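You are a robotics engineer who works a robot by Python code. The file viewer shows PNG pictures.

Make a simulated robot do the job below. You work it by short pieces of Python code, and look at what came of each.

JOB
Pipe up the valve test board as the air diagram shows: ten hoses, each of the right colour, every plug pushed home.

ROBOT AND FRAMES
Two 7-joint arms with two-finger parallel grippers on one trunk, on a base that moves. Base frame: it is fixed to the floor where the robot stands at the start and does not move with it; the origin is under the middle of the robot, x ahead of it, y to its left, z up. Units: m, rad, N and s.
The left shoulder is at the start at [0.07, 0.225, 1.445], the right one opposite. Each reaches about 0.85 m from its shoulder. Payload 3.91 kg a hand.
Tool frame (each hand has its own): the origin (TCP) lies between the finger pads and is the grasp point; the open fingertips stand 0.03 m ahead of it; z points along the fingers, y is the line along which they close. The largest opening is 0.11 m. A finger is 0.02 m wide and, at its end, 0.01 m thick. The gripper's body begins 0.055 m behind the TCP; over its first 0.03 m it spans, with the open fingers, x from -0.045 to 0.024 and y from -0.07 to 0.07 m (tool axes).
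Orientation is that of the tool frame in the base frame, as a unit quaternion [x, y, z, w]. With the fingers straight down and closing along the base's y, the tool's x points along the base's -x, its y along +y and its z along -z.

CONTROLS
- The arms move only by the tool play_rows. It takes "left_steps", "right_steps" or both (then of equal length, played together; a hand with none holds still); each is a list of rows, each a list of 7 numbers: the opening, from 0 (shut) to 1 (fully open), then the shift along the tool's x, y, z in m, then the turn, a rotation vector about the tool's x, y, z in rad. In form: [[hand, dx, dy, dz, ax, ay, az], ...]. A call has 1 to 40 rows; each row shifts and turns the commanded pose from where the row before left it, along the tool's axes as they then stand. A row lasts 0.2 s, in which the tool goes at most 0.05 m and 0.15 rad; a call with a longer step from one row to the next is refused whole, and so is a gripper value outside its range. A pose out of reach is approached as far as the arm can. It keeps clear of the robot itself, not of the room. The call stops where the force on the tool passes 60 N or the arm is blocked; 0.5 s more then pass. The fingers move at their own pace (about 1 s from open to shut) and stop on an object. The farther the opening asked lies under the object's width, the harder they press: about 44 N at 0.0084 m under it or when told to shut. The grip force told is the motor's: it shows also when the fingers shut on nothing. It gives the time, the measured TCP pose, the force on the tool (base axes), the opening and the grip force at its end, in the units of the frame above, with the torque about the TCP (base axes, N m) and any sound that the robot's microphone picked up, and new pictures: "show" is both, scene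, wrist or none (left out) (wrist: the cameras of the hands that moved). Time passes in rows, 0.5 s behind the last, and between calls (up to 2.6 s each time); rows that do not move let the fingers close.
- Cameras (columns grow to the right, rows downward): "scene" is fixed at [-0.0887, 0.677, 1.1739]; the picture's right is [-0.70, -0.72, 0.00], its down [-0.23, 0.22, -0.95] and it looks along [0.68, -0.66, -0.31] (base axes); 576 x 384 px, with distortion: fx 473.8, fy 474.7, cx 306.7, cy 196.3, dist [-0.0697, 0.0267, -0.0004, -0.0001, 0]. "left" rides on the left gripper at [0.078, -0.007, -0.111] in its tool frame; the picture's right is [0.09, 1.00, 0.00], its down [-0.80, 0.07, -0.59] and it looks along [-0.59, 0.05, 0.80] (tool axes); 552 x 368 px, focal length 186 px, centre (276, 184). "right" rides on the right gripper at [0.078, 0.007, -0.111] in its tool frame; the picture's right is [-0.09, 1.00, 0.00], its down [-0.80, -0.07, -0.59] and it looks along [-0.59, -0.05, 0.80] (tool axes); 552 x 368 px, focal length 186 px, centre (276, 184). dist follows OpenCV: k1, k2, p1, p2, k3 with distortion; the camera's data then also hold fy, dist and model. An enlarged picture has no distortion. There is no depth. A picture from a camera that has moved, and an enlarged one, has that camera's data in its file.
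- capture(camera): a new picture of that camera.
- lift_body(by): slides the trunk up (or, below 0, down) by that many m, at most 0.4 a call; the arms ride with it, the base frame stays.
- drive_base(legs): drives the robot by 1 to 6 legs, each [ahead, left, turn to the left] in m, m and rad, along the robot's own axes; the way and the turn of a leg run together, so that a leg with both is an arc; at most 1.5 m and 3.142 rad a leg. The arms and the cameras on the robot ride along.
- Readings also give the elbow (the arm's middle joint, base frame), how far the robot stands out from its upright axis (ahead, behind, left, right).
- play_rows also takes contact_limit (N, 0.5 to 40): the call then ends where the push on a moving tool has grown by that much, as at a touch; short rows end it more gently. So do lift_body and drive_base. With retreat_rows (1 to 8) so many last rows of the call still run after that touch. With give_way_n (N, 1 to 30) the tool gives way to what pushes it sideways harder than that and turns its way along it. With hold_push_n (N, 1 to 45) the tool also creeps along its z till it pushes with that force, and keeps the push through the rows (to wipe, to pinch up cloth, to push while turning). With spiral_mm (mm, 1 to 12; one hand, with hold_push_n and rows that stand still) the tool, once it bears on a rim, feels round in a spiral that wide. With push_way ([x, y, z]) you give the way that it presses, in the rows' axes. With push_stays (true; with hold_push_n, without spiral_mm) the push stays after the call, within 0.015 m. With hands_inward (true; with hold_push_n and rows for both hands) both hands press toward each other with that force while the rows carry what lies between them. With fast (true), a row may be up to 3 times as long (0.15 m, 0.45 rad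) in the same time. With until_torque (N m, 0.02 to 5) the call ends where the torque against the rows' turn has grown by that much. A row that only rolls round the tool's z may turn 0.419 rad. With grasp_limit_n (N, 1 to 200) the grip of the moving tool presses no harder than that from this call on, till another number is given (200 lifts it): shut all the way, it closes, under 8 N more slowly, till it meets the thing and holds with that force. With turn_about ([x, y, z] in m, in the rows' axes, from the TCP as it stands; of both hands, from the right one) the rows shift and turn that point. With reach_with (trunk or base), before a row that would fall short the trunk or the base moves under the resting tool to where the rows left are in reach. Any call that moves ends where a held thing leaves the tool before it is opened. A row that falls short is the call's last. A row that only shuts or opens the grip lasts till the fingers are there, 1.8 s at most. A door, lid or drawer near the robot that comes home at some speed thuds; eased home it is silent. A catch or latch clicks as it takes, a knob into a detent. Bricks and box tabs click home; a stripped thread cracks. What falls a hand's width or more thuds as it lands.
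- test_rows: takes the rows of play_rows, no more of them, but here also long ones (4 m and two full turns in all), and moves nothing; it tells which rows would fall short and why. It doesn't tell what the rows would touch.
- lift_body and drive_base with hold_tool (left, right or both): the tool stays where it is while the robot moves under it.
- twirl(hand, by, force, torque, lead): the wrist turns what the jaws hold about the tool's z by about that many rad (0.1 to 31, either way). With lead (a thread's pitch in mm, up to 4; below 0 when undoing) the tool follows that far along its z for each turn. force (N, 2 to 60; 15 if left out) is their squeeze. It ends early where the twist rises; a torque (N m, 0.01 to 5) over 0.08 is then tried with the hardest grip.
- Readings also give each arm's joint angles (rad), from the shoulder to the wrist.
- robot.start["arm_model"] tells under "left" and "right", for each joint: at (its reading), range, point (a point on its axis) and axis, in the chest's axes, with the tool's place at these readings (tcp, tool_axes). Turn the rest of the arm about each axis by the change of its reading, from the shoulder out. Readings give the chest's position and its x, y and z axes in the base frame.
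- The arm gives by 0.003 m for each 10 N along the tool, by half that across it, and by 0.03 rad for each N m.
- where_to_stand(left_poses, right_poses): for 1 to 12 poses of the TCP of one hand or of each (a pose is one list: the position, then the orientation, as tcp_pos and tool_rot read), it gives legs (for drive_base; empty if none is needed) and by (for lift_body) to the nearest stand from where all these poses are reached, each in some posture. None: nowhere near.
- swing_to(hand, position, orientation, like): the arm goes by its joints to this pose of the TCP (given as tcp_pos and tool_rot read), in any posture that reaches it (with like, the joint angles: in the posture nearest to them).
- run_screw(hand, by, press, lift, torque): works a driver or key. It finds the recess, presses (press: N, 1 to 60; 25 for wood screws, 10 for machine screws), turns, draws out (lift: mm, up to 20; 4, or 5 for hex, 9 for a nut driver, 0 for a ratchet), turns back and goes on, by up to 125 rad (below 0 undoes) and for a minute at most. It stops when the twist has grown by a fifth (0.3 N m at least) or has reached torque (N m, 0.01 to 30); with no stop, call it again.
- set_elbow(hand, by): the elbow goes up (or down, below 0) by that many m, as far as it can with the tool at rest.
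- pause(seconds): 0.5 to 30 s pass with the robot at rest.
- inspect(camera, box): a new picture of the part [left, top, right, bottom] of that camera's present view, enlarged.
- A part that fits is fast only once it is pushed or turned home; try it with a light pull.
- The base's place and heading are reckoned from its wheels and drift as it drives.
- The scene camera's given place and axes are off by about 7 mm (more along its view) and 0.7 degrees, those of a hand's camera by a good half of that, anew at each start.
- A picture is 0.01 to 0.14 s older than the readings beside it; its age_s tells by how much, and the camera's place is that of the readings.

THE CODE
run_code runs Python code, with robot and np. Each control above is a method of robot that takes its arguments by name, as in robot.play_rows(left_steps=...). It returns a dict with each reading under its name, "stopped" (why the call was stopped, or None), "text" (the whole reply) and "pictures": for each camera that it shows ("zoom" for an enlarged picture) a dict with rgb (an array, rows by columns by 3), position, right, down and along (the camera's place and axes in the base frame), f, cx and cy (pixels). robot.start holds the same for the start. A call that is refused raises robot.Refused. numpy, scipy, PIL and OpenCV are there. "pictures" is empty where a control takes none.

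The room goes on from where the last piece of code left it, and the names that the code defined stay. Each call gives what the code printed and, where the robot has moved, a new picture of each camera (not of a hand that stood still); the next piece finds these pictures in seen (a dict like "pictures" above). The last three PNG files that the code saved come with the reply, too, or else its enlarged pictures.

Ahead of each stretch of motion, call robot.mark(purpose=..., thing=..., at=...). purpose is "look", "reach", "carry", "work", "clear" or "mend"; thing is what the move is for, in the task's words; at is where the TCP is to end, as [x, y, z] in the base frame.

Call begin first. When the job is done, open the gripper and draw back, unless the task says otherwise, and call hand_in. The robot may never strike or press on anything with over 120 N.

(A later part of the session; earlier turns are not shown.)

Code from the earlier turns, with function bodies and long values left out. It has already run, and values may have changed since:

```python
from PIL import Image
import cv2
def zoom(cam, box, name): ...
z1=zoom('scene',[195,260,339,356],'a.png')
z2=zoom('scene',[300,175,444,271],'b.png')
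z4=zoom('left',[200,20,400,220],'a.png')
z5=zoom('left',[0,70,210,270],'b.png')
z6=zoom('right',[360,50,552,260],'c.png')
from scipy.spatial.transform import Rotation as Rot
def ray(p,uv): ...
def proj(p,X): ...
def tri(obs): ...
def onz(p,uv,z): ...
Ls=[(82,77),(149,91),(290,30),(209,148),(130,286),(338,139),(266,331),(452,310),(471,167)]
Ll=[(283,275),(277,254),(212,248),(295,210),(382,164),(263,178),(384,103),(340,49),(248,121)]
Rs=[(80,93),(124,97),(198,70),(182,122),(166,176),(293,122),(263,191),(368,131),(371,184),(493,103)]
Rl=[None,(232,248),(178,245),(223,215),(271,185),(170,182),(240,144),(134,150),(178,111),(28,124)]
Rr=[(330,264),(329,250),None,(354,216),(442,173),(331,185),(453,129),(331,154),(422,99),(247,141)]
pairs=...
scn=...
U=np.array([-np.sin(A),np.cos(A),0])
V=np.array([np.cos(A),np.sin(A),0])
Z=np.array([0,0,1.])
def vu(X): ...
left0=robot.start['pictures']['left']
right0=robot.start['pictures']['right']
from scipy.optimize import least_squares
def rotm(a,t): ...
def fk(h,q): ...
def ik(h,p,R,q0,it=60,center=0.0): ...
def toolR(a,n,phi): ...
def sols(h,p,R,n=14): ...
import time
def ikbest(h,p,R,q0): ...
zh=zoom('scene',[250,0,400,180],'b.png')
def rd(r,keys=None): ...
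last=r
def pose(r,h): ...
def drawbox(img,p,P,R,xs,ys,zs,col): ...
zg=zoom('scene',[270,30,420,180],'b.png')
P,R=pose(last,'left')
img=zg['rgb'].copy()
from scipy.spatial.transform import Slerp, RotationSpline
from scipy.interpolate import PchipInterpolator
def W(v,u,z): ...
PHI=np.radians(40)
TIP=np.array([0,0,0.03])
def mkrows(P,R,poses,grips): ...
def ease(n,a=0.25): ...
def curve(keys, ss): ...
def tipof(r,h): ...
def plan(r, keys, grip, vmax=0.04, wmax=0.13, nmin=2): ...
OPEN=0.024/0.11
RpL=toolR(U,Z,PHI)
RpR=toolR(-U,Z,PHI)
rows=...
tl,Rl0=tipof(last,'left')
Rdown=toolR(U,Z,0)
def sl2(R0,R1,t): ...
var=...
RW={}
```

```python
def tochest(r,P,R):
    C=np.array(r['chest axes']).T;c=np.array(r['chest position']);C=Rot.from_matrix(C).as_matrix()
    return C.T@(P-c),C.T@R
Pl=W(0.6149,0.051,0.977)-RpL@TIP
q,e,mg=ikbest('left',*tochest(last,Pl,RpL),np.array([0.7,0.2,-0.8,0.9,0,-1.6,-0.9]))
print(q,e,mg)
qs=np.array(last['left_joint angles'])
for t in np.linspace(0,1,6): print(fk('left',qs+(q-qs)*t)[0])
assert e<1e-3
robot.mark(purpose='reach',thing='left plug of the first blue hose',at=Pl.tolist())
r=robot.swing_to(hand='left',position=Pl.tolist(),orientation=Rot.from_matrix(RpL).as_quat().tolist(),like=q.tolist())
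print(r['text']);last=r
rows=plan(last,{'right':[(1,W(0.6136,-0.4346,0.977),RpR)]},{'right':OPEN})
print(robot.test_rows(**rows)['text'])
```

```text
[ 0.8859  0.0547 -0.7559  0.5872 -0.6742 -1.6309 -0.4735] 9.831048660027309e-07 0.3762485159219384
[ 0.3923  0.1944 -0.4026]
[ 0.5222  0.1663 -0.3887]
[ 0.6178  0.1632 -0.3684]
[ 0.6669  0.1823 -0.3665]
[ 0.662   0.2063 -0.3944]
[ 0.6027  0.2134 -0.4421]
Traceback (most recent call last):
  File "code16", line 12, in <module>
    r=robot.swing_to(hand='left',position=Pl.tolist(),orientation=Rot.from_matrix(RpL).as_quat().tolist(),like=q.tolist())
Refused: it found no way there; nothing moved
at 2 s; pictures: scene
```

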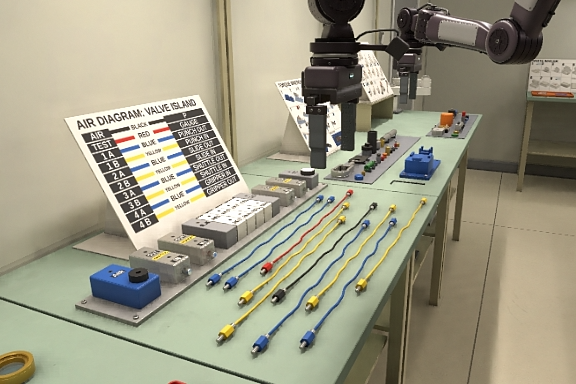

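```python
t=robot.test_rows(**RW['A']);print(t.keys())
def p7(tip,R): return (tip-R@TIP).tolist()+Rot.from_matrix(R).as_quat().tolist()
print(robot.where_to_stand(left_poses=[p7(W(0.6149,0.051,0.977),RpL)],right_poses=[p7(W(0.6136,-0.4346,0.977),RpR)])['text'])
def rv(ax,t): return Rot.from_rotvec(np.array(ax)*t).as_matrix()
var={
'D':[(0.45,W(0.58,0.05,1.02),rv(U,0.3)@sl2(Rl0,Rdown,0.2)),(1,W(0.6149,0.051,0.977),RpL)],
'E':[(0.5,W(0.60,0.10,1.05),rv(U,0.2)@sl2(Rl0,Rdown,0.9)),(1,W(0.6149,0.051,0.977),RpL)],
'F':[(0.5,W(0.58,0.15,1.0),sl2(Rl0,Rdown,0.5)),(1,W(0.6149,0.051,0.977),RpL)],
'G':[(0.4,W(0.55,0.05,1.0),rv(U,-0.6)@Rl0),(1,W(0.6149,0.051,0.977),RpL)],
'H':[(0.4,W(0.55,0.05,1.0),rv(V,-0.4)@Rl0),(1,W(0.6149,0.051,0.977),RpL)],
'I':[(1,W(0.6149,0.051,1.02),RpL)],
}
for k,ks in var.items():
    RW[k]=plan(last,{'left':ks},{'left':OPEN})
    print(k,len(RW[k]['left_steps']),robot.test_rows(**RW[k])['text'])
```

```text
dict_keys(['stopped', 'text', 'left hand would fall short', 'pictures'])
legs: [[0.075, 0.0, 0.0]]
by: -0.1
D 24 left hand would fall short: row 12, 13, 14, 15, 16, 17, 18, 19, 20, 21, 22 (row 12: joint 3 at its end (1 is at the shoulder); short by 0.006 m and 0.087 rad; another posture of the arm reaches the last pose; with reach_with the robot looks for a place from which the rows are in reach)
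E 27 left hand would fall short: row 21, 22, 23, 25 (row 21: joint 3 at its end (1 is at the shoulder); short by 0.012 m and 0.07 rad; another posture of the arm reaches the last pose; with reach_with the robot looks for a place from which the rows are in reach)
F 20 left hand would fall short: row 16, 17, 18, 19, 20 (row 16: joint 3 at its end (1 is at the shoulder); short by 0.01 m and 0.07 rad; another posture of the arm reaches the last pose; with reach_with the robot looks for a place from which the rows are in reach)
G 31 every row is in reach
H 30 left hand would fall short: row 20, 21, 22, 23, 24, 25 (row 20: joint 3 at its end (1 is at the shoulder); short by 0.005 m and 0.07 rad; another posture of the arm reaches the last pose; with reach_with the robot looks for a place from which the rows are in reach)
I 16 left hand would fall short: row 14, 16 (row 14: joint 3, 5 at its end (1 is at the shoulder); short by 0.007 m and 0.052 rad; another posture of the arm reaches the last pose; with reach_with the robot looks for a place from which the rows are in reach)
at 2 s; pictures: scene
```

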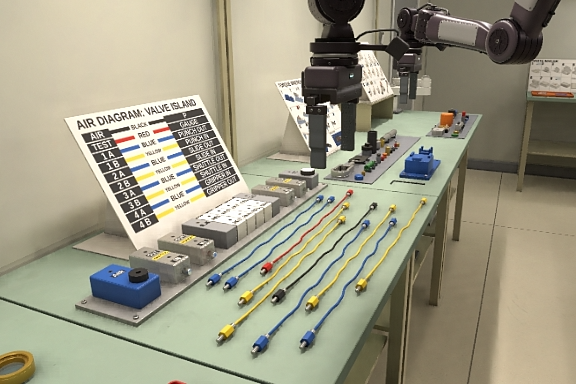

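```python
def rows2poses(P,R,rows):
    out=[]
    for w in rows:
        P=P+R@np.array(w[1:4]);R=R@Rot.from_rotvec(w[4:]).as_matrix();out.append((P,R))
    return out
def sim(r,h,rows,show=3):
    q=np.array(r[h+'_joint angles']);Q=[]
    for i,(P,R) in enumerate(rows2poses(*pose(r,h),rows)):
        q,e=ik(h,*tochest(r,P,R),q);Q.append(q)
        if show and (i%show==0 or i==len(rows)-1): print('  ',i+1,q.round(2),round(e,3))
    return np.array(Q)
for k in 'AG': print(k);sim(last,'left',RW[k]['left_steps'])
rows=plan(last,{'right':[(1,W(0.6136,-0.4346,0.977),RpR)]},{'right':OPEN});sim(last,'right',rows['right_steps']);
```

```text
A
   1 [ 1.17  0.85 -1.55  1.85 -1.37 -0.33  2.51] 0.0
   4 [ 1.22  0.78 -1.57  1.63 -1.34 -0.26  2.13] 0.0
   7 [ 1.3   0.63 -1.63  1.29 -1.29 -0.15  1.56] 0.0
   10 [ 1.35  0.49 -1.73  0.99 -1.24 -0.02  1.05] 0.0
   13 [ 1.38  0.29 -1.87  0.76 -1.28  0.    0.78] 0.0
   16 [ 1.28 -0.19 -2.54  0.24 -1.31  0.39  0.73] 0.001
   19 [ 1.19 -0.27 -2.54  0.14 -1.43  0.23  0.64] 0.028
   20 [ 1.19 -0.27 -2.54  0.14 -1.44  0.21  0.63] 0.029
G
   1 [ 1.17  0.86 -1.55  1.87 -1.36 -0.34  2.54] 0.0
   4 [ 1.17  0.88 -1.55  1.86 -1.3  -0.4   2.49] 0.0
   7 [ 1.16  0.92 -1.56  1.83 -1.15 -0.5   2.37] 0.0
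   10 [ 1.12  0.96 -1.59  1.81 -0.9  -0.62  2.21] 0.0
   13 [ 1.08  1.   -1.65  1.81 -0.57 -0.72  2.01] 0.0
   16 [ 1.2   0.82 -1.64  1.59 -0.93 -0.55  1.87] 0.0
   19 [ 1.29  0.59 -1.69  1.3  -1.16 -0.42  1.62] 0.0
   22 [ 1.34  0.32 -1.8   0.92 -1.31 -0.31  1.3 ] 0.0
   25 [ 1.29 -0.06 -1.98  0.34 -1.38 -0.18  0.85] 0.0
   28 [ 1.2  -0.26 -2.54  0.13 -1.41  0.26  0.72] 0.021
   31 [ 1.18 -0.28 -2.54  0.13 -1.44  0.21  0.63] 0.029
   1 [ 0.32  0.26  0.65  1.36 -0.05 -1.78 -0.67] 0.0
   4 [ 0.3   0.27  0.43  1.37 -0.1  -1.78 -0.65] 0.0
   7 [ 0.35  0.31  0.11  1.31 -0.18 -1.79 -0.64] 0.0
   10 [ 0.48  0.31 -0.22  1.18 -0.26 -1.78 -0.65] 0.0
   13 [ 0.66  0.24 -0.53  0.97 -0.34 -1.74 -0.69] 0.0
   16 [ 0.79  0.14 -0.74  0.76 -0.38 -1.66 -0.76] 0.0
   17 [ 0.81  0.13 -0.76  0.74 -0.38 -1.65 -0.77] 0.0
at 2 s; pictures: none, as the robot has not moved
```

```python
ZP=1.01
Pl=W(0.6149,0.051,ZP)-RpL@TIP
q,e,mg=ikbest('left',*tochest(last,Pl,RpL),np.array([0.7,0.2,-0.8,0.9,0,-1.6,-0.9]))
print(q,e,mg)
robot.mark(purpose='reach',thing='left plug of the first blue hose',at=Pl.tolist())
try:
    r=robot.swing_to(hand='left',position=Pl.tolist(),orientation=Rot.from_matrix(RpL).as_quat().tolist(),like=q.tolist())
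    print(r['text']);last=r
except robot.Refused as ex_: print('refused',ex_)
```

```text
[ 0.9354  0.0442 -0.6537  0.5769 -0.9971 -1.7094 -0.2273] 4.016587834157841e-06 0.2977436953082111
refused it found no way there; nothing moved
at 2 s; pictures: scene
```

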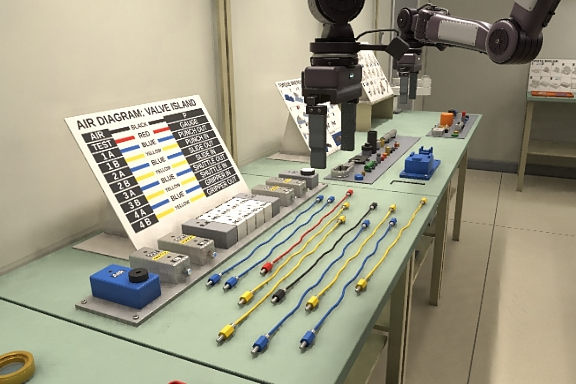

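```python
for v_,ph_ in [(0.56,30),(0.53,20),(0.50,10)]:
    Rm=toolR(U,Z,np.radians(ph_));Pl=W(v_,0.051,1.0)-Rm@TIP
    q,e,mg=ikbest('left',*tochest(last,Pl,Rm),np.array([0.6,0.4,-0.8,1.2,0,-1.6,-0.7]))
    print(q,e,mg)
    robot.mark(purpose='reach',thing='left plug of the first blue hose',at=Pl.tolist())
    try:
        r=robot.swing_to(hand='left',position=Pl.tolist(),orientation=Rot.from_matrix(Rm).as_quat().tolist(),like=q.tolist())
        print(r['text']);last=r;break
    except robot.Refused as ex_: print('refused',ex_)
```

```text
[ 0.5204  0.2366 -0.6183  1.2781 -0.0011 -1.8419 -1.14  ] 6.422925558800368e-06 0.16520211360670412
t: 7.5
left_tcp_pos: [0.5057, 0.2422, 1.0256]
left_tool_rot: [0.541, 0.8, 0.145, -0.214]
left_wrist_force: [0.8, -0.3, -0.2]
left_ft_torque: [0.02, -0.05, -0.04]
left_opening: 0.1101
left_grip_force: 0.2
left_joint angles: [0.497, 0.229, -0.56, 1.302, -0.166, -1.85, -1.012]
left_elbow: [0.1796, 0.1864, 1.1939]
right_tcp_pos: [0.6861, -0.5043, 1.0404]
right_tool_rot: [-0.185, 0.983, 0.0, -0.001]
right_wrist_force: [-0.7, 0.4, 0.3]
right_ft_torque: [0.0, -0.02, -0.01]
right_opening: 0.1099
right_grip_force: 0.2
right_joint angles: [0.314, 0.251, 0.679, 1.384, -0.042, -1.784, -0.675]
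right_elbow: [0.3504, -0.391, 1.1781]
trunk travel left (down, up): [-0.94, 0.0]
robot x, y, heading: [0.0699, -0.1588, 0.372]
stands out: [0.621, 0.265, 0.357, 0.615]
chest position: [0.0763, -0.1584, 1.4446]
chest axes: [[0.9312, 0.3645, -0.0038], [-0.3645, 0.9312, 0.0011], [0.004, 0.0004, 1.0]]
at 8 s; pictures: scene, left
```

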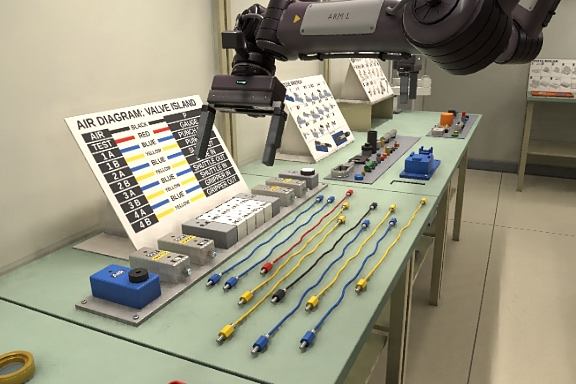

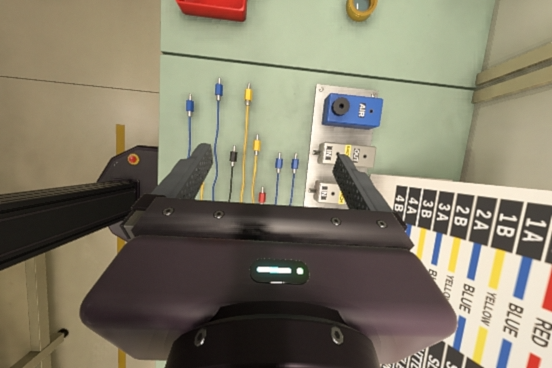

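```python
def zm(cam,c,k=6):
    Wd,H=(576,384) if cam=='scene' else (552,368)
    w,h=Wd/k,H/k
    l=int(round(np.clip(c[0]-w/2,0,Wd-w)));t=int(round(np.clip(c[1]-h/2,0,H-h)))
    return robot.inspect(camera=cam,box=[l,t,min(Wd,l+int(round(w))),min(H,t+int(round(h)))])['pictures']['zoom']
def sv(p,name): Image.fromarray(p['rgb'] if isinstance(p,dict) else p).save(name)
t0=time.time()
cA=zm('left',(350,130),4);cB=zm('left',(270,165),6);cC=zm('left',(220,95),6)
print(time.time()-t0)
sv(cA,'a.png');sv(cB,'b.png');sv(cC,'c.png')
rows=plan(last,{'left':[(1,W(0.6149,0.051,1.0),RpL)],'right':[(1,W(0.6136,-0.4346,1.0),RpR)]},{'left':OPEN,'right':OPEN})
print(len(rows['left_steps']),robot.test_rows(**rows)['text'])
```

```text
2.651190996170044
17 every row is in reach
at 8 s; pictures: scene, a.png, b.png, c.png
```

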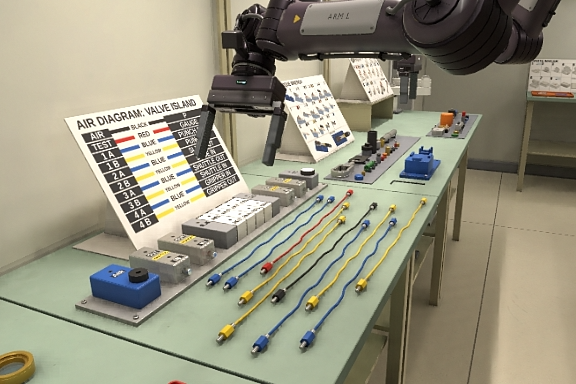

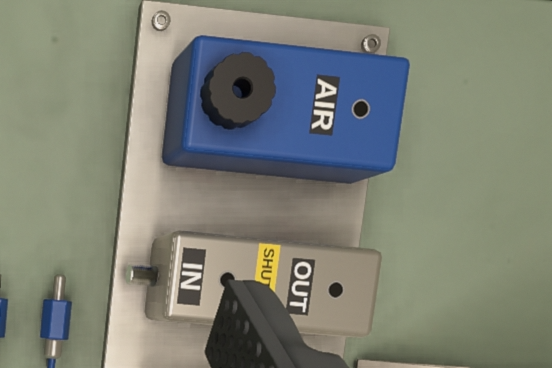

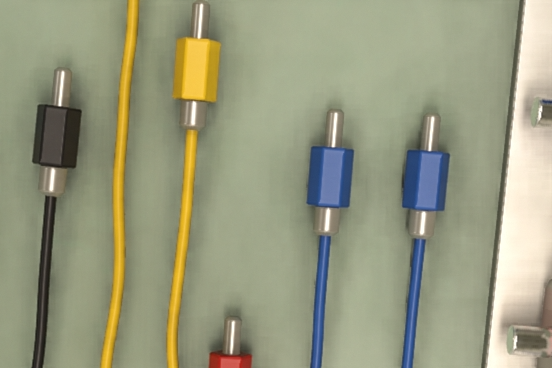

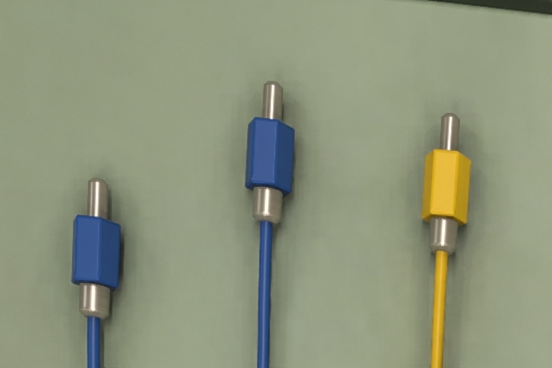

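```python
robot.mark(purpose='reach',thing='both plugs of the first blue hose',at=(W(0.6149,0.051,1.0)-RpL@TIP).tolist())
r=robot.play_rows(**rows);last=r;print(r['text'])
for h in('left','right'): print(h,vu(tipof(r,h)[0]))
```

```text
t: 12.0
left_tcp_pos: [0.5588, 0.2616, 1.0225]
left_tool_rot: [0.524, 0.78, 0.191, -0.284]
left_wrist_force: [-0.4, 0.3, -0.9]
left_ft_torque: [0.0, -0.03, 0.01]
left_opening: 0.0237
left_grip_force: 0.1
left_joint angles: [0.764, 0.133, -0.771, 0.883, -0.159, -1.777, -0.944]
left_elbow: [0.2466, 0.1794, 1.2391]
right_tcp_pos: [0.7239, -0.1545, 1.0256]
right_tool_rot: [0.779, -0.525, 0.285, 0.19]
right_wrist_force: [0.1, -0.1, 0.1]
right_ft_torque: [0.0, -0.01, 0.0]
right_opening: 0.0241
right_grip_force: 0.0
right_joint angles: [0.768, 0.166, -0.702, 0.888, -0.438, -1.754, -0.756]
right_elbow: [0.4341, -0.2977, 1.2432]
left joints allow a turn about the tool's z of: [2.967, -0.524]
right joints allow a turn about the tool's z of: [0.349, -2.967]
trunk travel left (down, up): [-0.94, 0.0]
robot x, y, heading: [0.0699, -0.1588, 0.372]
stands out: [0.665, 0.265, 0.33, 0.34]
chest position: [0.0773, -0.1562, 1.4451]
chest axes: [[0.9312, 0.3645, -0.005], [-0.3645, 0.9312, 0.0001], [0.0047, 0.0017, 1.0]]
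left [0.616  0.0525 0.9995]
right [ 0.6134 -0.4337  1.0026]
at 12 s; pictures: scene, right, left
```

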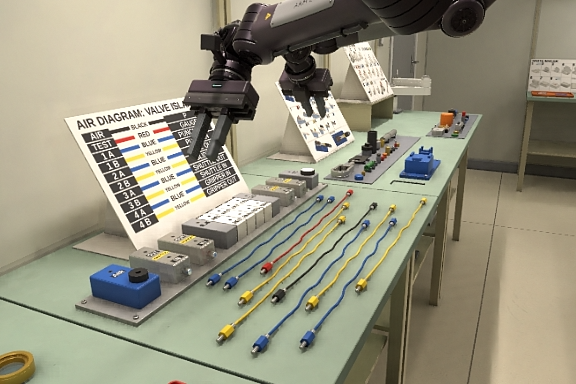

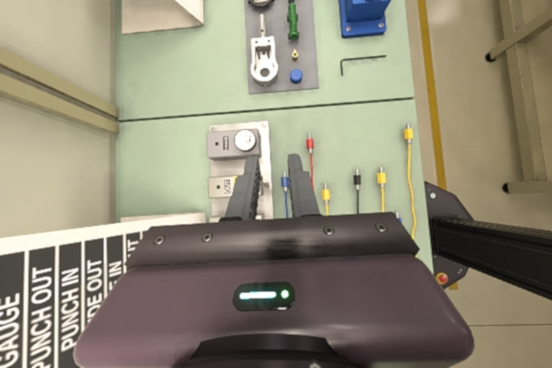

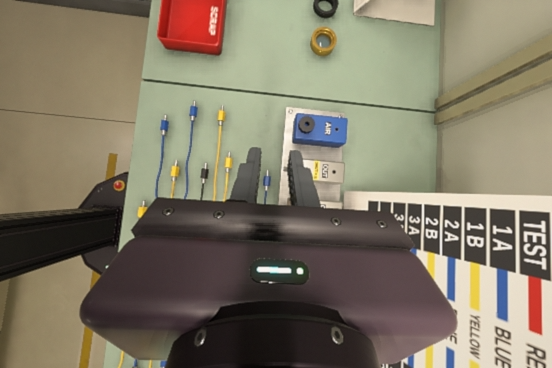

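```python
dA=zm('left',(315,140),4);dB=zm('left',(205,145),3)
eA=zm('right',(240,160),4);eB=zm('right',(350,170),3)
def mont(ps,name,cols=2):
    ims=[p['rgb'] if isinstance(p,dict) else p for p in ps]
    h=max(i.shape[0] for i in ims);w=max(i.shape[1] for i in ims)
    rowsn=-(-len(ims)//cols);M=np.zeros((h*rowsn,w*cols,3),np.uint8)
    for k,i in enumerate(ims): M[k//cols*h:k//cols*h+i.shape[0],k%cols*w:k%cols*w+i.shape[1]]=i
    Image.fromarray(M).save(name)
mont([dA,dB,eA,eB],'a.png')
```

```text
at 12 s; pictures: a.png
```

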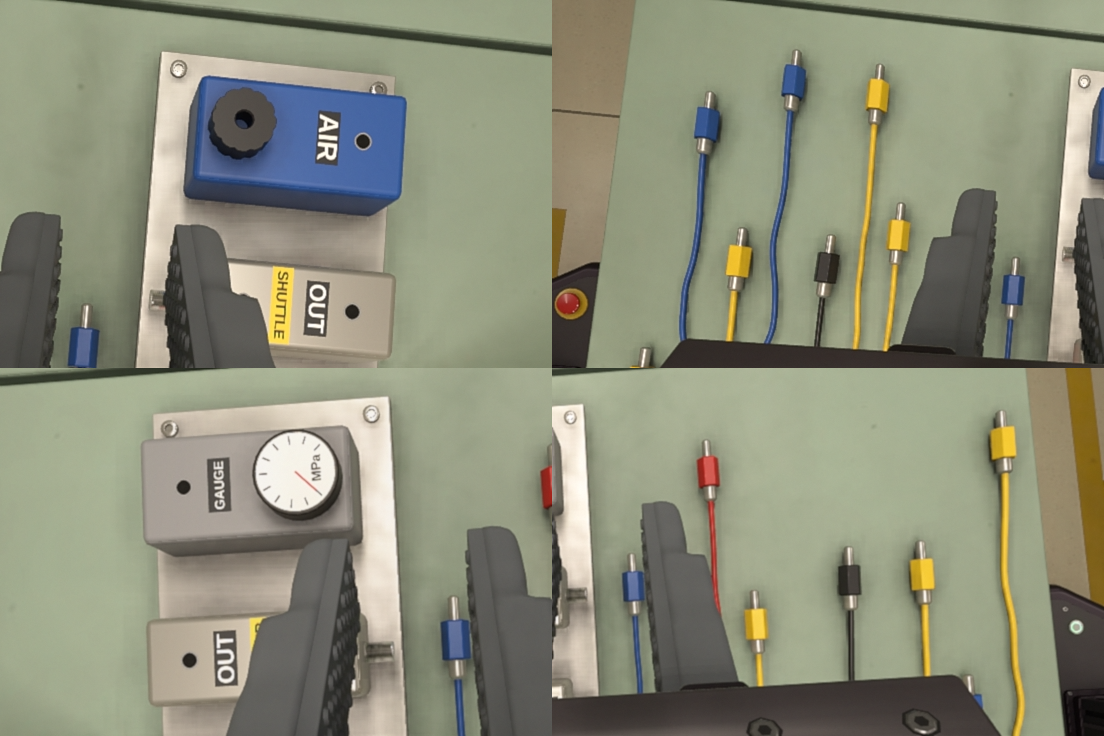

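```python
robot.mark(purpose='reach',thing='both plugs of the first blue hose',at=(W(0.6149,0.051,0.82)-RpL@TIP).tolist())
r=robot.lift_body(by=-0.18);last=r;print(r['text'])
for h in('left','right'): print(h,vu(tipof(r,h)[0]))
```

```text
t: 14.8
left_tcp_pos: [0.5577, 0.2603, 0.8444]
left_tool_rot: [0.523, 0.781, 0.191, -0.284]
left_wrist_force: [-0.5, 0.4, 0.4]
left_ft_torque: [-0.01, 0.0, 0.0]
left_opening: 0.0237
left_grip_force: 0.1
left_joint angles: [0.766, 0.131, -0.761, 0.88, -0.195, -1.777, -0.916]
left_elbow: [0.2483, 0.1777, 1.0609]
right_tcp_pos: [0.7233, -0.1551, 0.8452]
right_tool_rot: [0.779, -0.526, 0.285, 0.19]
right_wrist_force: [0.7, 0.5, 0.3]
right_ft_torque: [0.01, 0.0, 0.03]
right_opening: 0.0241
right_grip_force: 0.1
right_joint angles: [0.771, 0.164, -0.7, 0.88, -0.457, -1.752, -0.742]
right_elbow: [0.4339, -0.2957, 1.061]
trunk travel left (down, up): [-0.76, 0.18]
robot x, y, heading: [0.0699, -0.1588, 0.372]
stands out: [0.665, 0.265, 0.33, 0.339]
chest position: [0.0769, -0.1574, 1.2646]
chest axes: [[0.9312, 0.3645, -0.0048], [-0.3645, 0.9312, 0.0001], [0.0045, 0.0016, 1.0]]
left [0.6145 0.0517 0.8214]
right [ 0.6126 -0.4341  0.8222]
at 15 s; pictures: scene, right, left
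```

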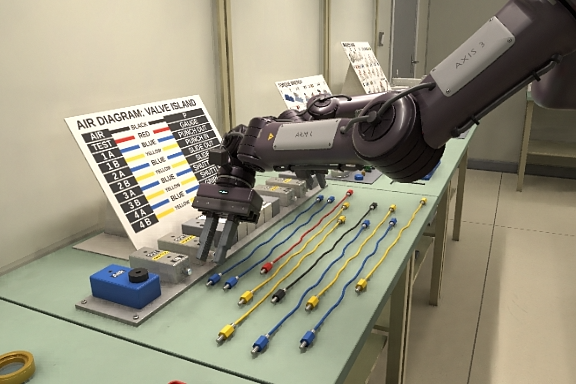

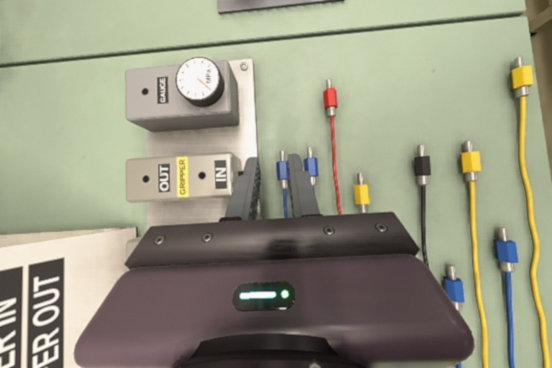

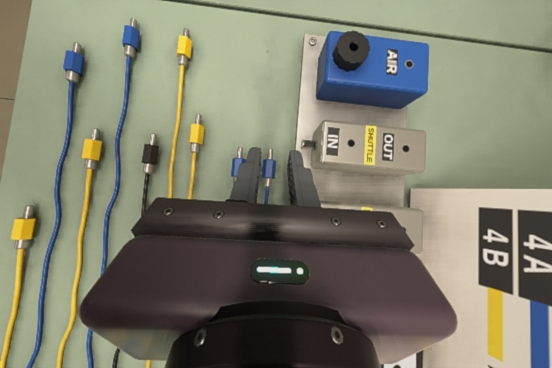

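```python
fA=zm('left',(365,100),3);fB=zm('left',(275,170),6);fC=zm('left',(130,95),2.4)
gA=zm('right',(190,130),2.6);gB=zm('right',(277,178),6);gC=zm('right',(440,130),2.4)
mont([fA,fB,fC],'a.png');mont([gA,gB,gC],'b.png')
```

```text
at 15 s; pictures: a.png, b.png
```

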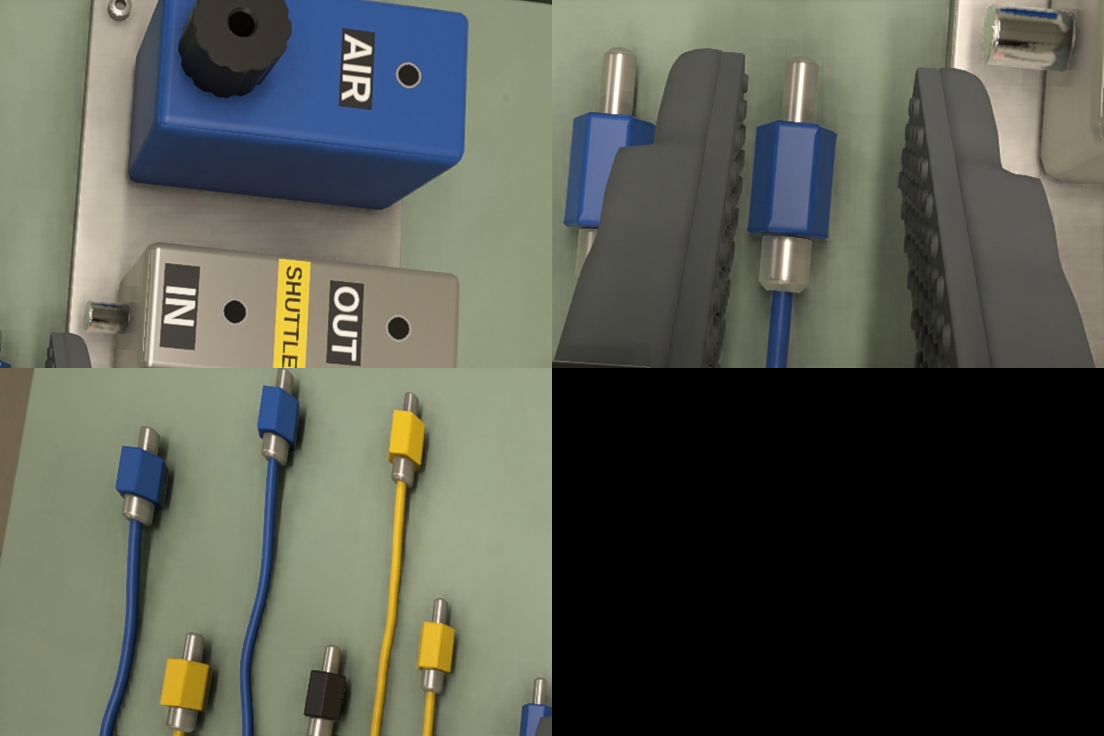

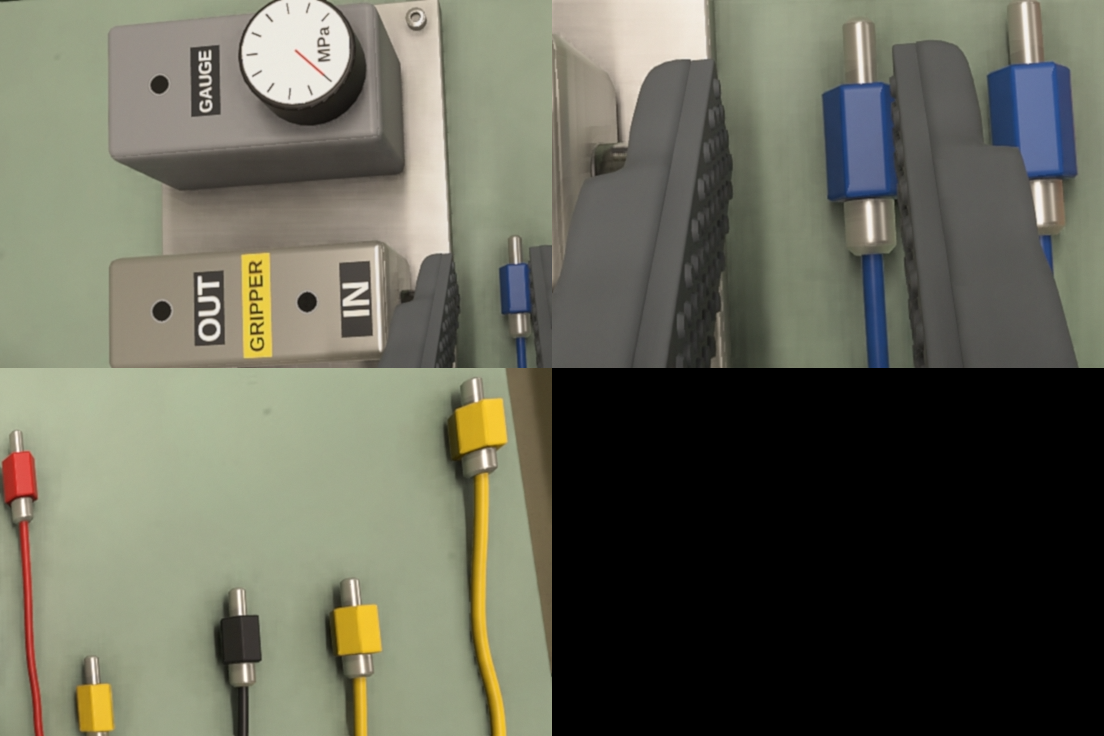

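```python
from scipy import ndimage as ndi
def holefit(p,uv,rad=22):
    g=p['rgb'].astype(float).max(2);H,Wd=g.shape;u,v=int(round(uv[0])),int(round(uv[1]))
    l,t=max(0,u-rad),max(0,v-rad);w=g[t:v+rad+1,l:u+rad+1];w=cv2.resize(w,None,fx=4,fy=4,interpolation=cv2.INTER_CUBIC)
    cu,cv_=int((u-l+.5)*4),int((v-t+.5)*4)
    dark=np.median(w[max(0,cv_-6):cv_+7,max(0,cu-10):cu+11]);bg=np.percentile(w,65)
    lab,n=ndi.label(w<(dark+bg)/2);k=lab[cv_,cu]
    if k==0: return None
    m=ndi.binary_fill_holes(lab==k);ys,xs=np.nonzero(m)
    if xs.min()==0 or ys.min()==0 or xs.max()==w.shape[1]-1 or ys.max()==w.shape[0]-1: return None
    return np.array([(xs.mean()+.5)/4-.5+l,(ys.mean()+.5)/4-.5+t])
def cmask(rgb,col):
    f=cv2.GaussianBlur(rgb.astype(np.float32),(0,0),0.7);R_,G_,B_=f[...,0],f[...,1],f[...,2]
    if col=='b': return (B_-np.maximum(R_,G_*0.95))>14
    if col=='y': return ((R_-B_)>0.55*R_)&(G_>0.55*R_)&(R_>70)&(R_>G_)
    if col=='r': return (R_-G_)>0.42*R_+8
    if col=='k': return (f.max(2)<85)&(G_<R_+3)
def hexfit(p,uv,col,er=3):
    m=cmask(p['rgb'],col);m=ndi.binary_opening(ndi.binary_fill_holes(m),iterations=er)
    lab,n=ndi.label(m);ys,xs=np.nonzero(m);i=np.argmin((xs-uv[0])**2+(ys-uv[1])**2);k=lab[ys[i],xs[i]]
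    ys,xs=np.nonzero(lab==k);hull=cv2.convexHull(np.stack([xs,ys],1).astype(np.int32));M=cv2.moments(hull)
    return np.array([M['m10']/M['m00'],M['m01']/M['m00']]),hull
OBS=[]  # cam, pic, landmark, uv, sigma(rad), epoch
def addhole(cam,p,k,uv,ep=1,rad=22):
    q=holefit(p,uv,rad)
    if q is None or np.linalg.norm(q-uv)>4: print('no fit',cam,k,q);q=np.array(uv,float)
    OBS.append((cam,p,k,q,0.0006,ep))
DBG=[]
def addhex(cam,p,k,uv,ep=1):
    q,hull=hexfit(p,uv,k[0],er=2)
    if np.linalg.norm(q-uv)>5: print('far',cam,k,uv,q);return
    OBS.append((cam,p,k,q,0.0012,ep))
for k,(p,uv) in scn.items(): addhole('scene',p,k,uv)
for k,o in pairs.items(): addhole('left' if k=='SHIN' else 'right',o[1][0],k,o[1][1],0,12)
for p,d in [(cA,{'AIR':(360,108),'SHOUT':(335,290)}),(dA,{'AIR':(362,141),'SHOUT':(352,312)}),(fA,{'AIR':(408,75),'SHOUT':(398,328),'SHIN':(234,312)})]:
    for k,uv in d.items(): addhole('left',p,k,uv)
for p,d in [(eA,{'GAUGE':(183,119),'GROUT':(189,292)}),(gA,{'GAUGE':(159,84),'GROUT':(161,311),'GRIN':(307,301)})]:
    for k,uv in d.items(): addhole('right',p,k,uv)
Ln=['b1L','b2L','r1L','y1L','y2L','k1L','b3L','b4L','y3L'];Rn=['b1R','b2R','r1R','y1R','y2R','k1R','b3R','y3R','b4R','y4R']
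for k,a,b in zip(Ln,Ls,Ll):
    if k[0]!='k': addhex('scene',z1,k,a);addhex('left',z4,k,b,0)
for k,a,b,c in zip(Rn,Rs,Rl,Rr):
    if k[0]!='k':
        addhex('scene',z2,k,a)
        if b and k!='b2R': addhex('left',z5,k,b,0)
        if c: addhex('right',z6,k,c,0)
for p,d in [(cB,{'b1L':(426,180),'b2L':(330,177),'y1L':(196,70)}),(cC,{'b4L':(97,251),'b3L':(270,155),'y2L':(446,186)}),
 (dB,{'b4L':(155,123),'b3L':(242,80),'y2L':(325,96),'y3L':(187,261),'y1L':(346,235),'b1L':(461,290)}),(fB,{'b1L':(240,180)}),
 (fC,{'b4L':(142,108),'b3L':(278,42),'y2L':(407,67),'y3L':(185,316),'y1L':(437,277)})]:
    for k,uv in d.items(): addhex('left',p,k,uv)
for p,d in [(eB,{'b1R':(81,218),'r1R':(156,103),'y1R':(204,257),'y3R':(370,206),'y4R':(451,74)}),(eA,{'b1R':(455,271)}),(gB,{'b1R':(308,141)}),
 (gC,{'r1R':(20,109),'y3R':(357,261),'y4R':(481,57)})]:
    for k,uv in d.items(): addhex('right',p,k,uv)
def Cmat(p): return Rot.from_matrix(np.stack([p['right'],p['down'],p['along']],1)).as_matrix()
CAL={c:np.zeros(6) for c in('left','right','scene')};LM={};DRIFT=np.zeros(3)
def corr(p,cam,cal=None):
    c=CAL[cam] if cal is None else cal;C=Cmat(p);q=dict(p);q['position']=p['position']+C@c[:3]
    C2=C@Rot.from_rotvec(c[3:]).as_matrix();q['right'],q['down'],q['along']=C2.T;return q
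def bundle(verbose=True,extra=None):
    global DRIFT
    names=sorted({o[2] for o in OBS});idx={n:i for i,n in enumerate(names)}
    for n in names:
        if n not in LM:
            o=[o for o in OBS if o[2]==n][0];LM[n]=onz(o[1],o[3],0.777 if n[0].islower() else 0.816)
    cams=['left','right','scene']
    ci=np.array([cams.index(o[0]) for o in OBS]);li=np.array([idx[o[2]] for o in OBS]);Cs=np.array([Cmat(o[1]) for o in OBS]);Ps=np.array([o[1]['position'] for o in OBS])
    ds=np.array([[(o[3][0]+PIXOFF-o[1]['cx'])/o[1]['f'],(o[3][1]+PIXOFF-o[1]['cy'])/o[1]['f'],1] for o in OBS]);ds/=np.linalg.norm(ds,axis=1)[:,None]
    sg=np.array([o[4] for o in OBS]);ep=np.array([o[5] for o in OBS])
    isport=np.array([not n[0].islower() for n in names])
    x0=np.r_[CAL['left'],CAL['right'],CAL['scene'],DRIFT,0.816,0.777,np.array([LM[n] for n in names]).ravel()]
    def parts(x):
        cal=x[:18].reshape(3,6);dr=x[18:21];L=x[23:].reshape(-1,3);X=L[li].copy()
        X[ep==0]=X[ep==0]@rv(Z,dr[2]).T+[dr[0],dr[1],0]
        Xc=np.einsum('nij,ni->nj',Cs,X-Ps)-cal[ci,:3]
        Xc=np.einsum('nij,ni->nj',Rot.from_rotvec(cal[:,3:]).as_matrix()[ci],Xc);dist=np.linalg.norm(Xc,axis=1)
        return (Xc/dist[:,None]-ds),dist,cal,dr,L
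    def res(x):
        e,dist,cal,dr,L=parts(x)
        s=np.sqrt(sg**2+(np.where(ci<2,0.0002,0)/dist)**2)
        pr=np.r_[(cal[:2,:3]/0.003).ravel(),(cal[:2,3:]/0.005).ravel(),cal[2,:3]/0.008,cal[2,3:]/0.01,dr/[0.005,0.005,0.01]]
        out=np.r_[(e/s[:,None]).ravel(),pr,(L[isport,2]-x[21])/0.0001,(L[~isport,2]-x[22])/0.0002]
        if extra: out=np.r_[out,extra(cal,{n:L[i] for n,i in idx.items()},x[21],x[22])]
        return out
    s=least_squares(res,x0,loss='soft_l1',f_scale=2,x_scale=0.001)
    e,dist,cal,DRIFT,L=parts(s.x)
    for i,c in enumerate(cams): CAL[c]=cal[i].copy()
    for n,i in idx.items(): LM[n]=L[i].copy()
    sd=np.sqrt(np.diag(np.linalg.inv(s.jac.T@s.jac)))
    if verbose:
        for i,c in enumerate(cams): print(c,(cal[i]*1000).round(1),'+-',(sd[6*i:6*i+6]*1000).round(1))
        print('drift',DRIFT,'zport,zplug',s.x[21:23],sd[21:23],'cost',round(s.cost,1),len(OBS))
        er=np.linalg.norm(e,axis=1)*dist*1000
        print('rms mm',np.sqrt((er**2).mean()).round(2),[(OBS[i][0],OBS[i][2],er[i].round(1)) for i in np.argsort(-er)[:6]])
    return s.x[21],s.x[22]
PIXOFF=0.0
ZPORT,ZPLUG=bundle()
for n in sorted(LM): print(n,vu(LM[n]))
```

```text
left [ 2.7 -7.1 -4.3 -9.2 -0.1 -5.7] +- [1.1 0.9 1.3 1.1 1.2 2.3]
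right [ -4.5   1.   -0.6   3.1   5.7 -10.7] +- [1.  1.1 1.3 1.1 1.3 2.5]
scene [-4.   7.8 14.2  8.2  3.1  7. ] +- [2.6 2.1 1.7 1.5 2.8 2.2]
drift [-0.0044 -0.0073  0.0036] zport,zplug [0.8207 0.7829] [0.0013 0.0013] cost 84.4 110
rms mm 0.66 [('right', 'y3R', np.float64(1.8)), ('right', 'y4R', np.float64(1.7)), ('scene', 'b2R', np.float64(1.6)), ('right', 'y4R', np.float64(1.4)), ('left', 'r1R', np.float64(1.4)), ('left', 'AIR', np.float64(1.3))]
1A [ 0.7366 -0.1154  0.8207]
1B [ 0.6847 -0.115   0.8207]
2A [ 0.7367 -0.1535  0.8207]
2B [ 0.6847 -0.1531  0.8207]
3A [ 0.737  -0.1922  0.8207]
3B [ 0.6851 -0.192   0.8207]
4A [ 0.7369 -0.2303  0.8207]
4B [ 0.6851 -0.2301  0.8207]
AIR [0.7363 0.1599 0.8207]
GAUGE [ 0.7362 -0.506   0.8207]
GRIN [ 0.6841 -0.4235  0.8208]
GROUT [ 0.7361 -0.4238  0.8207]
P [ 0.7365 -0.0763  0.8207]
PUIN [0.6847 0.0032 0.8207]
PUOUT [0.7366 0.0028 0.8207]
SHIN [0.6843 0.0785 0.8208]
SHOUT [0.7363 0.0781 0.8208]
SLIN [ 0.6853 -0.3485  0.8207]
SLOUT [ 0.737  -0.3486  0.8207]
TEST [ 0.737  -0.2695  0.8207]
b1L [0.612  0.0536 0.7829]
b1R [ 0.6121 -0.4291  0.7829]
b2L [0.5797 0.0521 0.7829]
b2R [ 0.5822 -0.4302  0.783 ]
b3L [0.4521 0.1827 0.7829]
b3R [ 0.4498 -0.299   0.7829]
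b4L [0.3987 0.1478 0.783 ]
b4R [ 0.3972 -0.334   0.7829]
r1L [ 0.5501 -0.0207  0.7829]
r1R [ 0.5562 -0.5046  0.783 ]
y1L [0.5316 0.084  0.7828]
y1R [ 0.531  -0.3986  0.7829]
y2L [0.5088 0.1786 0.7828]
y2R [ 0.5079 -0.3027  0.7829]
y3L [0.4287 0.0576 0.783 ]
y3R [ 0.4196 -0.4254  0.7829]
y4R [ 0.3594 -0.5101  0.783 ]
at 15 s; pictures: none, as the robot has not moved
```

```python
sL=[zm('left',(195,213),6),zm('left',(358,222),6)];sR=[zm('right',(183,239),6),zm('right',(355,230),6)]
mont(sL+sR,'a.png')
def up(p,box,k):
    l,t,r_,b=box;return cv2.resize(p['rgb'][t:b,l:r_],None,fx=k,fy=k,interpolation=cv2.INTER_CUBIC)
mont([up(left0,(165,135,225,195),8),up(left0,(325,145,385,205),8),up(right0,(165,150,225,210),8),up(right0,(325,140,385,200),8)],'b.png')
```

```text
at 15 s; pictures: a.png, b.png
```

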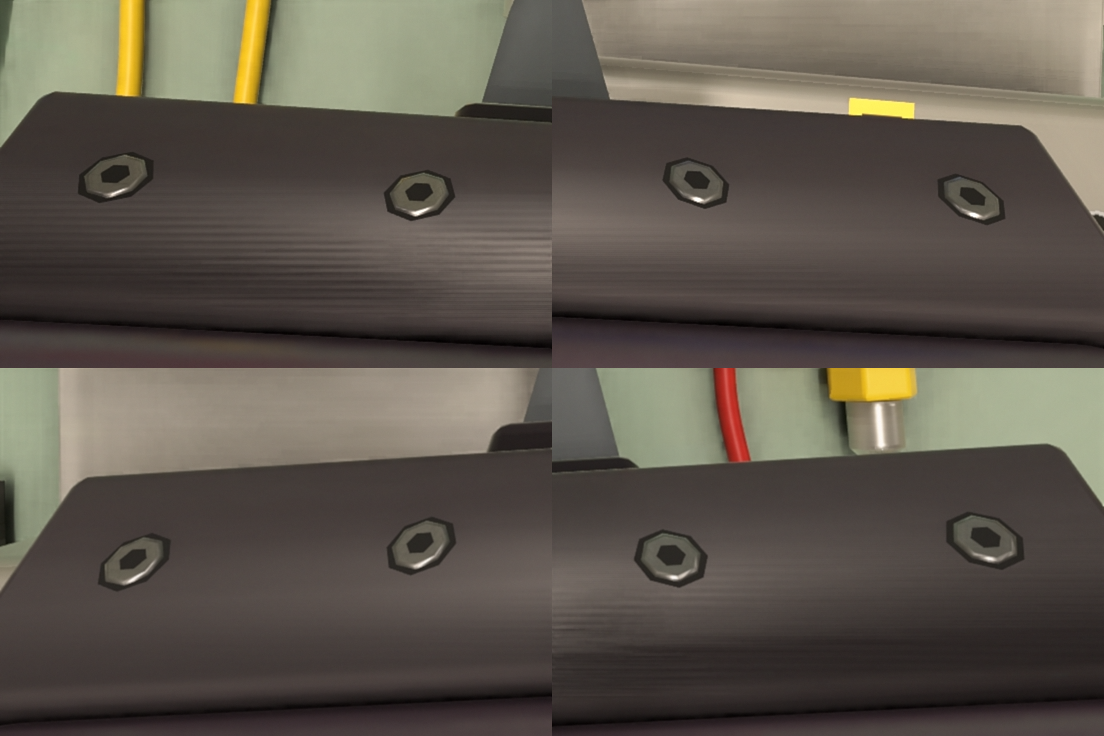

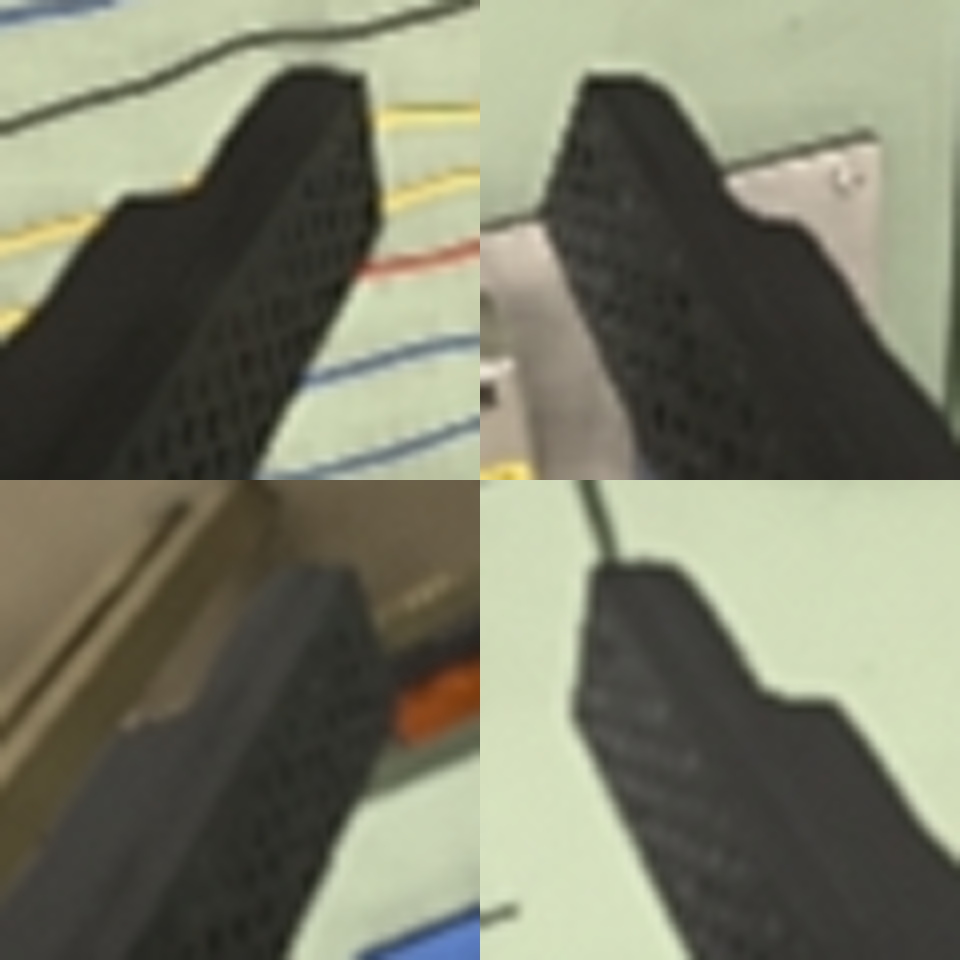

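```python
samp={'left':[(left0,[0.3994,0.1933,1.0395],[-0.001,1.0,0.0,-0.001]),(cA,[0.5057,0.2422,1.0256],[0.541,0.8,0.145,-0.214]),(dA,[0.5588,0.2616,1.0225],[0.524,0.78,0.191,-0.284]),(fA,[0.5577,0.2603,0.8444],[0.523,0.781,0.191,-0.284])],
'right':[(right0,[0.4483,-0.5451,1.0407],[0,1,0,-0.001]),(eA,[0.7239,-0.1545,1.0256],[0.779,-0.525,0.285,0.19]),(gA,[0.7233,-0.1551,0.8452],[0.779,-0.526,0.285,0.19])]}
pcs=[]
for h in samp:
    for p,P,q in samp[h]:
        R=Rot.from_quat(q).as_matrix();pc=Cmat(p).T@(np.array(P)-p['position']);print(h,R.T@(p['position']-P),pc,(R.T@Cmat(p))[:,2],(R.T@Cmat(p))[:,0])
```

```text
left [ 0.0772 -0.007  -0.1115] [ 0.0003 -0.0042  0.1358] [-0.5936  0.0517  0.8031] [ 0.0862  0.9963 -0.0004]
left [ 0.079  -0.0056 -0.113 ] [-0.0017 -0.0033  0.1379] [-0.5907  0.0549  0.805 ] [ 0.0905  0.9959 -0.0015]
left [ 0.0783 -0.0073 -0.1127] [ 0.0006 -0.0038  0.1373] [-0.5925  0.0514  0.8039] [0.0889 0.996  0.0018]
left [ 0.0769 -0.0062 -0.1114] [-0.0005 -0.0042  0.1355] [-0.5925  0.0519  0.8039] [0.0881 0.9961 0.0006]
right [ 0.0793  0.0095 -0.1118] [-0.0025 -0.0026  0.1374] [-0.5938 -0.0526  0.8029] [-0.0883  0.9961 -0.0001]
right [ 0.0767  0.0057 -0.1115] [ 0.001  -0.0045  0.1354] [-0.5928 -0.0521  0.8037] [-0.0887  0.9961 -0.0009]
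right [ 0.0775  0.0061 -0.1133] [ 0.0005 -0.0043  0.1374] [-0.5891 -0.0501  0.8065] [-0.0854  0.9963 -0.0005]
at 15 s; pictures: none, as the robot has not moved
```

```python
print(fA['position']-dA['position'],gA['position']-eA['position'])
print(Rot.from_matrix(Cmat(fA)@Cmat(dA).T).as_rotvec(),Rot.from_matrix(Cmat(gA)@Cmat(eA).T).as_rotvec())
print(seen['left']['position'],fA['position'],fB['position'],fC['position'],sL[0]['position'])
r=robot.capture(camera='left');print(r.keys(),r['text'],r['pictures']['left']['position'])
def fkworld(r,h):
    p,R,_,_=fk(h,np.array(r[h+'_joint angles']));C=Rot.from_matrix(np.array(r['chest axes']).T).as_matrix()
    return C@p+r['chest position'],C@R
for rr in(robot.start,last):
  for h in('left','right'): print(h,fkworld(rr,h)[0]-pose(rr,h)[0])
```

```text
[-0.0001 -0.0011 -0.1799] [-0.0012 -0.0003 -0.1785]
[ 0.0004 -0.0013  0.0012] [-0.0046 -0.0002  0.001 ]
[0.5566 0.2461 0.9792] [0.5566 0.2461 0.9792] [0.5566 0.2461 0.9792] [0.5566 0.2461 0.9792] [0.5566 0.2461 0.9792]
dict_keys(['stopped', 'text', 'taken', 'pictures']) taken [0.5566 0.2461 0.9792]
left [-0.0038  0.0003  0.0018]
right [-0.0044  0.0015  0.0029]
left [-0.0038 -0.0009  0.0014]
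right [-0.0039 -0.0008  0.0015]
at 15 s; pictures: none, as the robot has not moved
```

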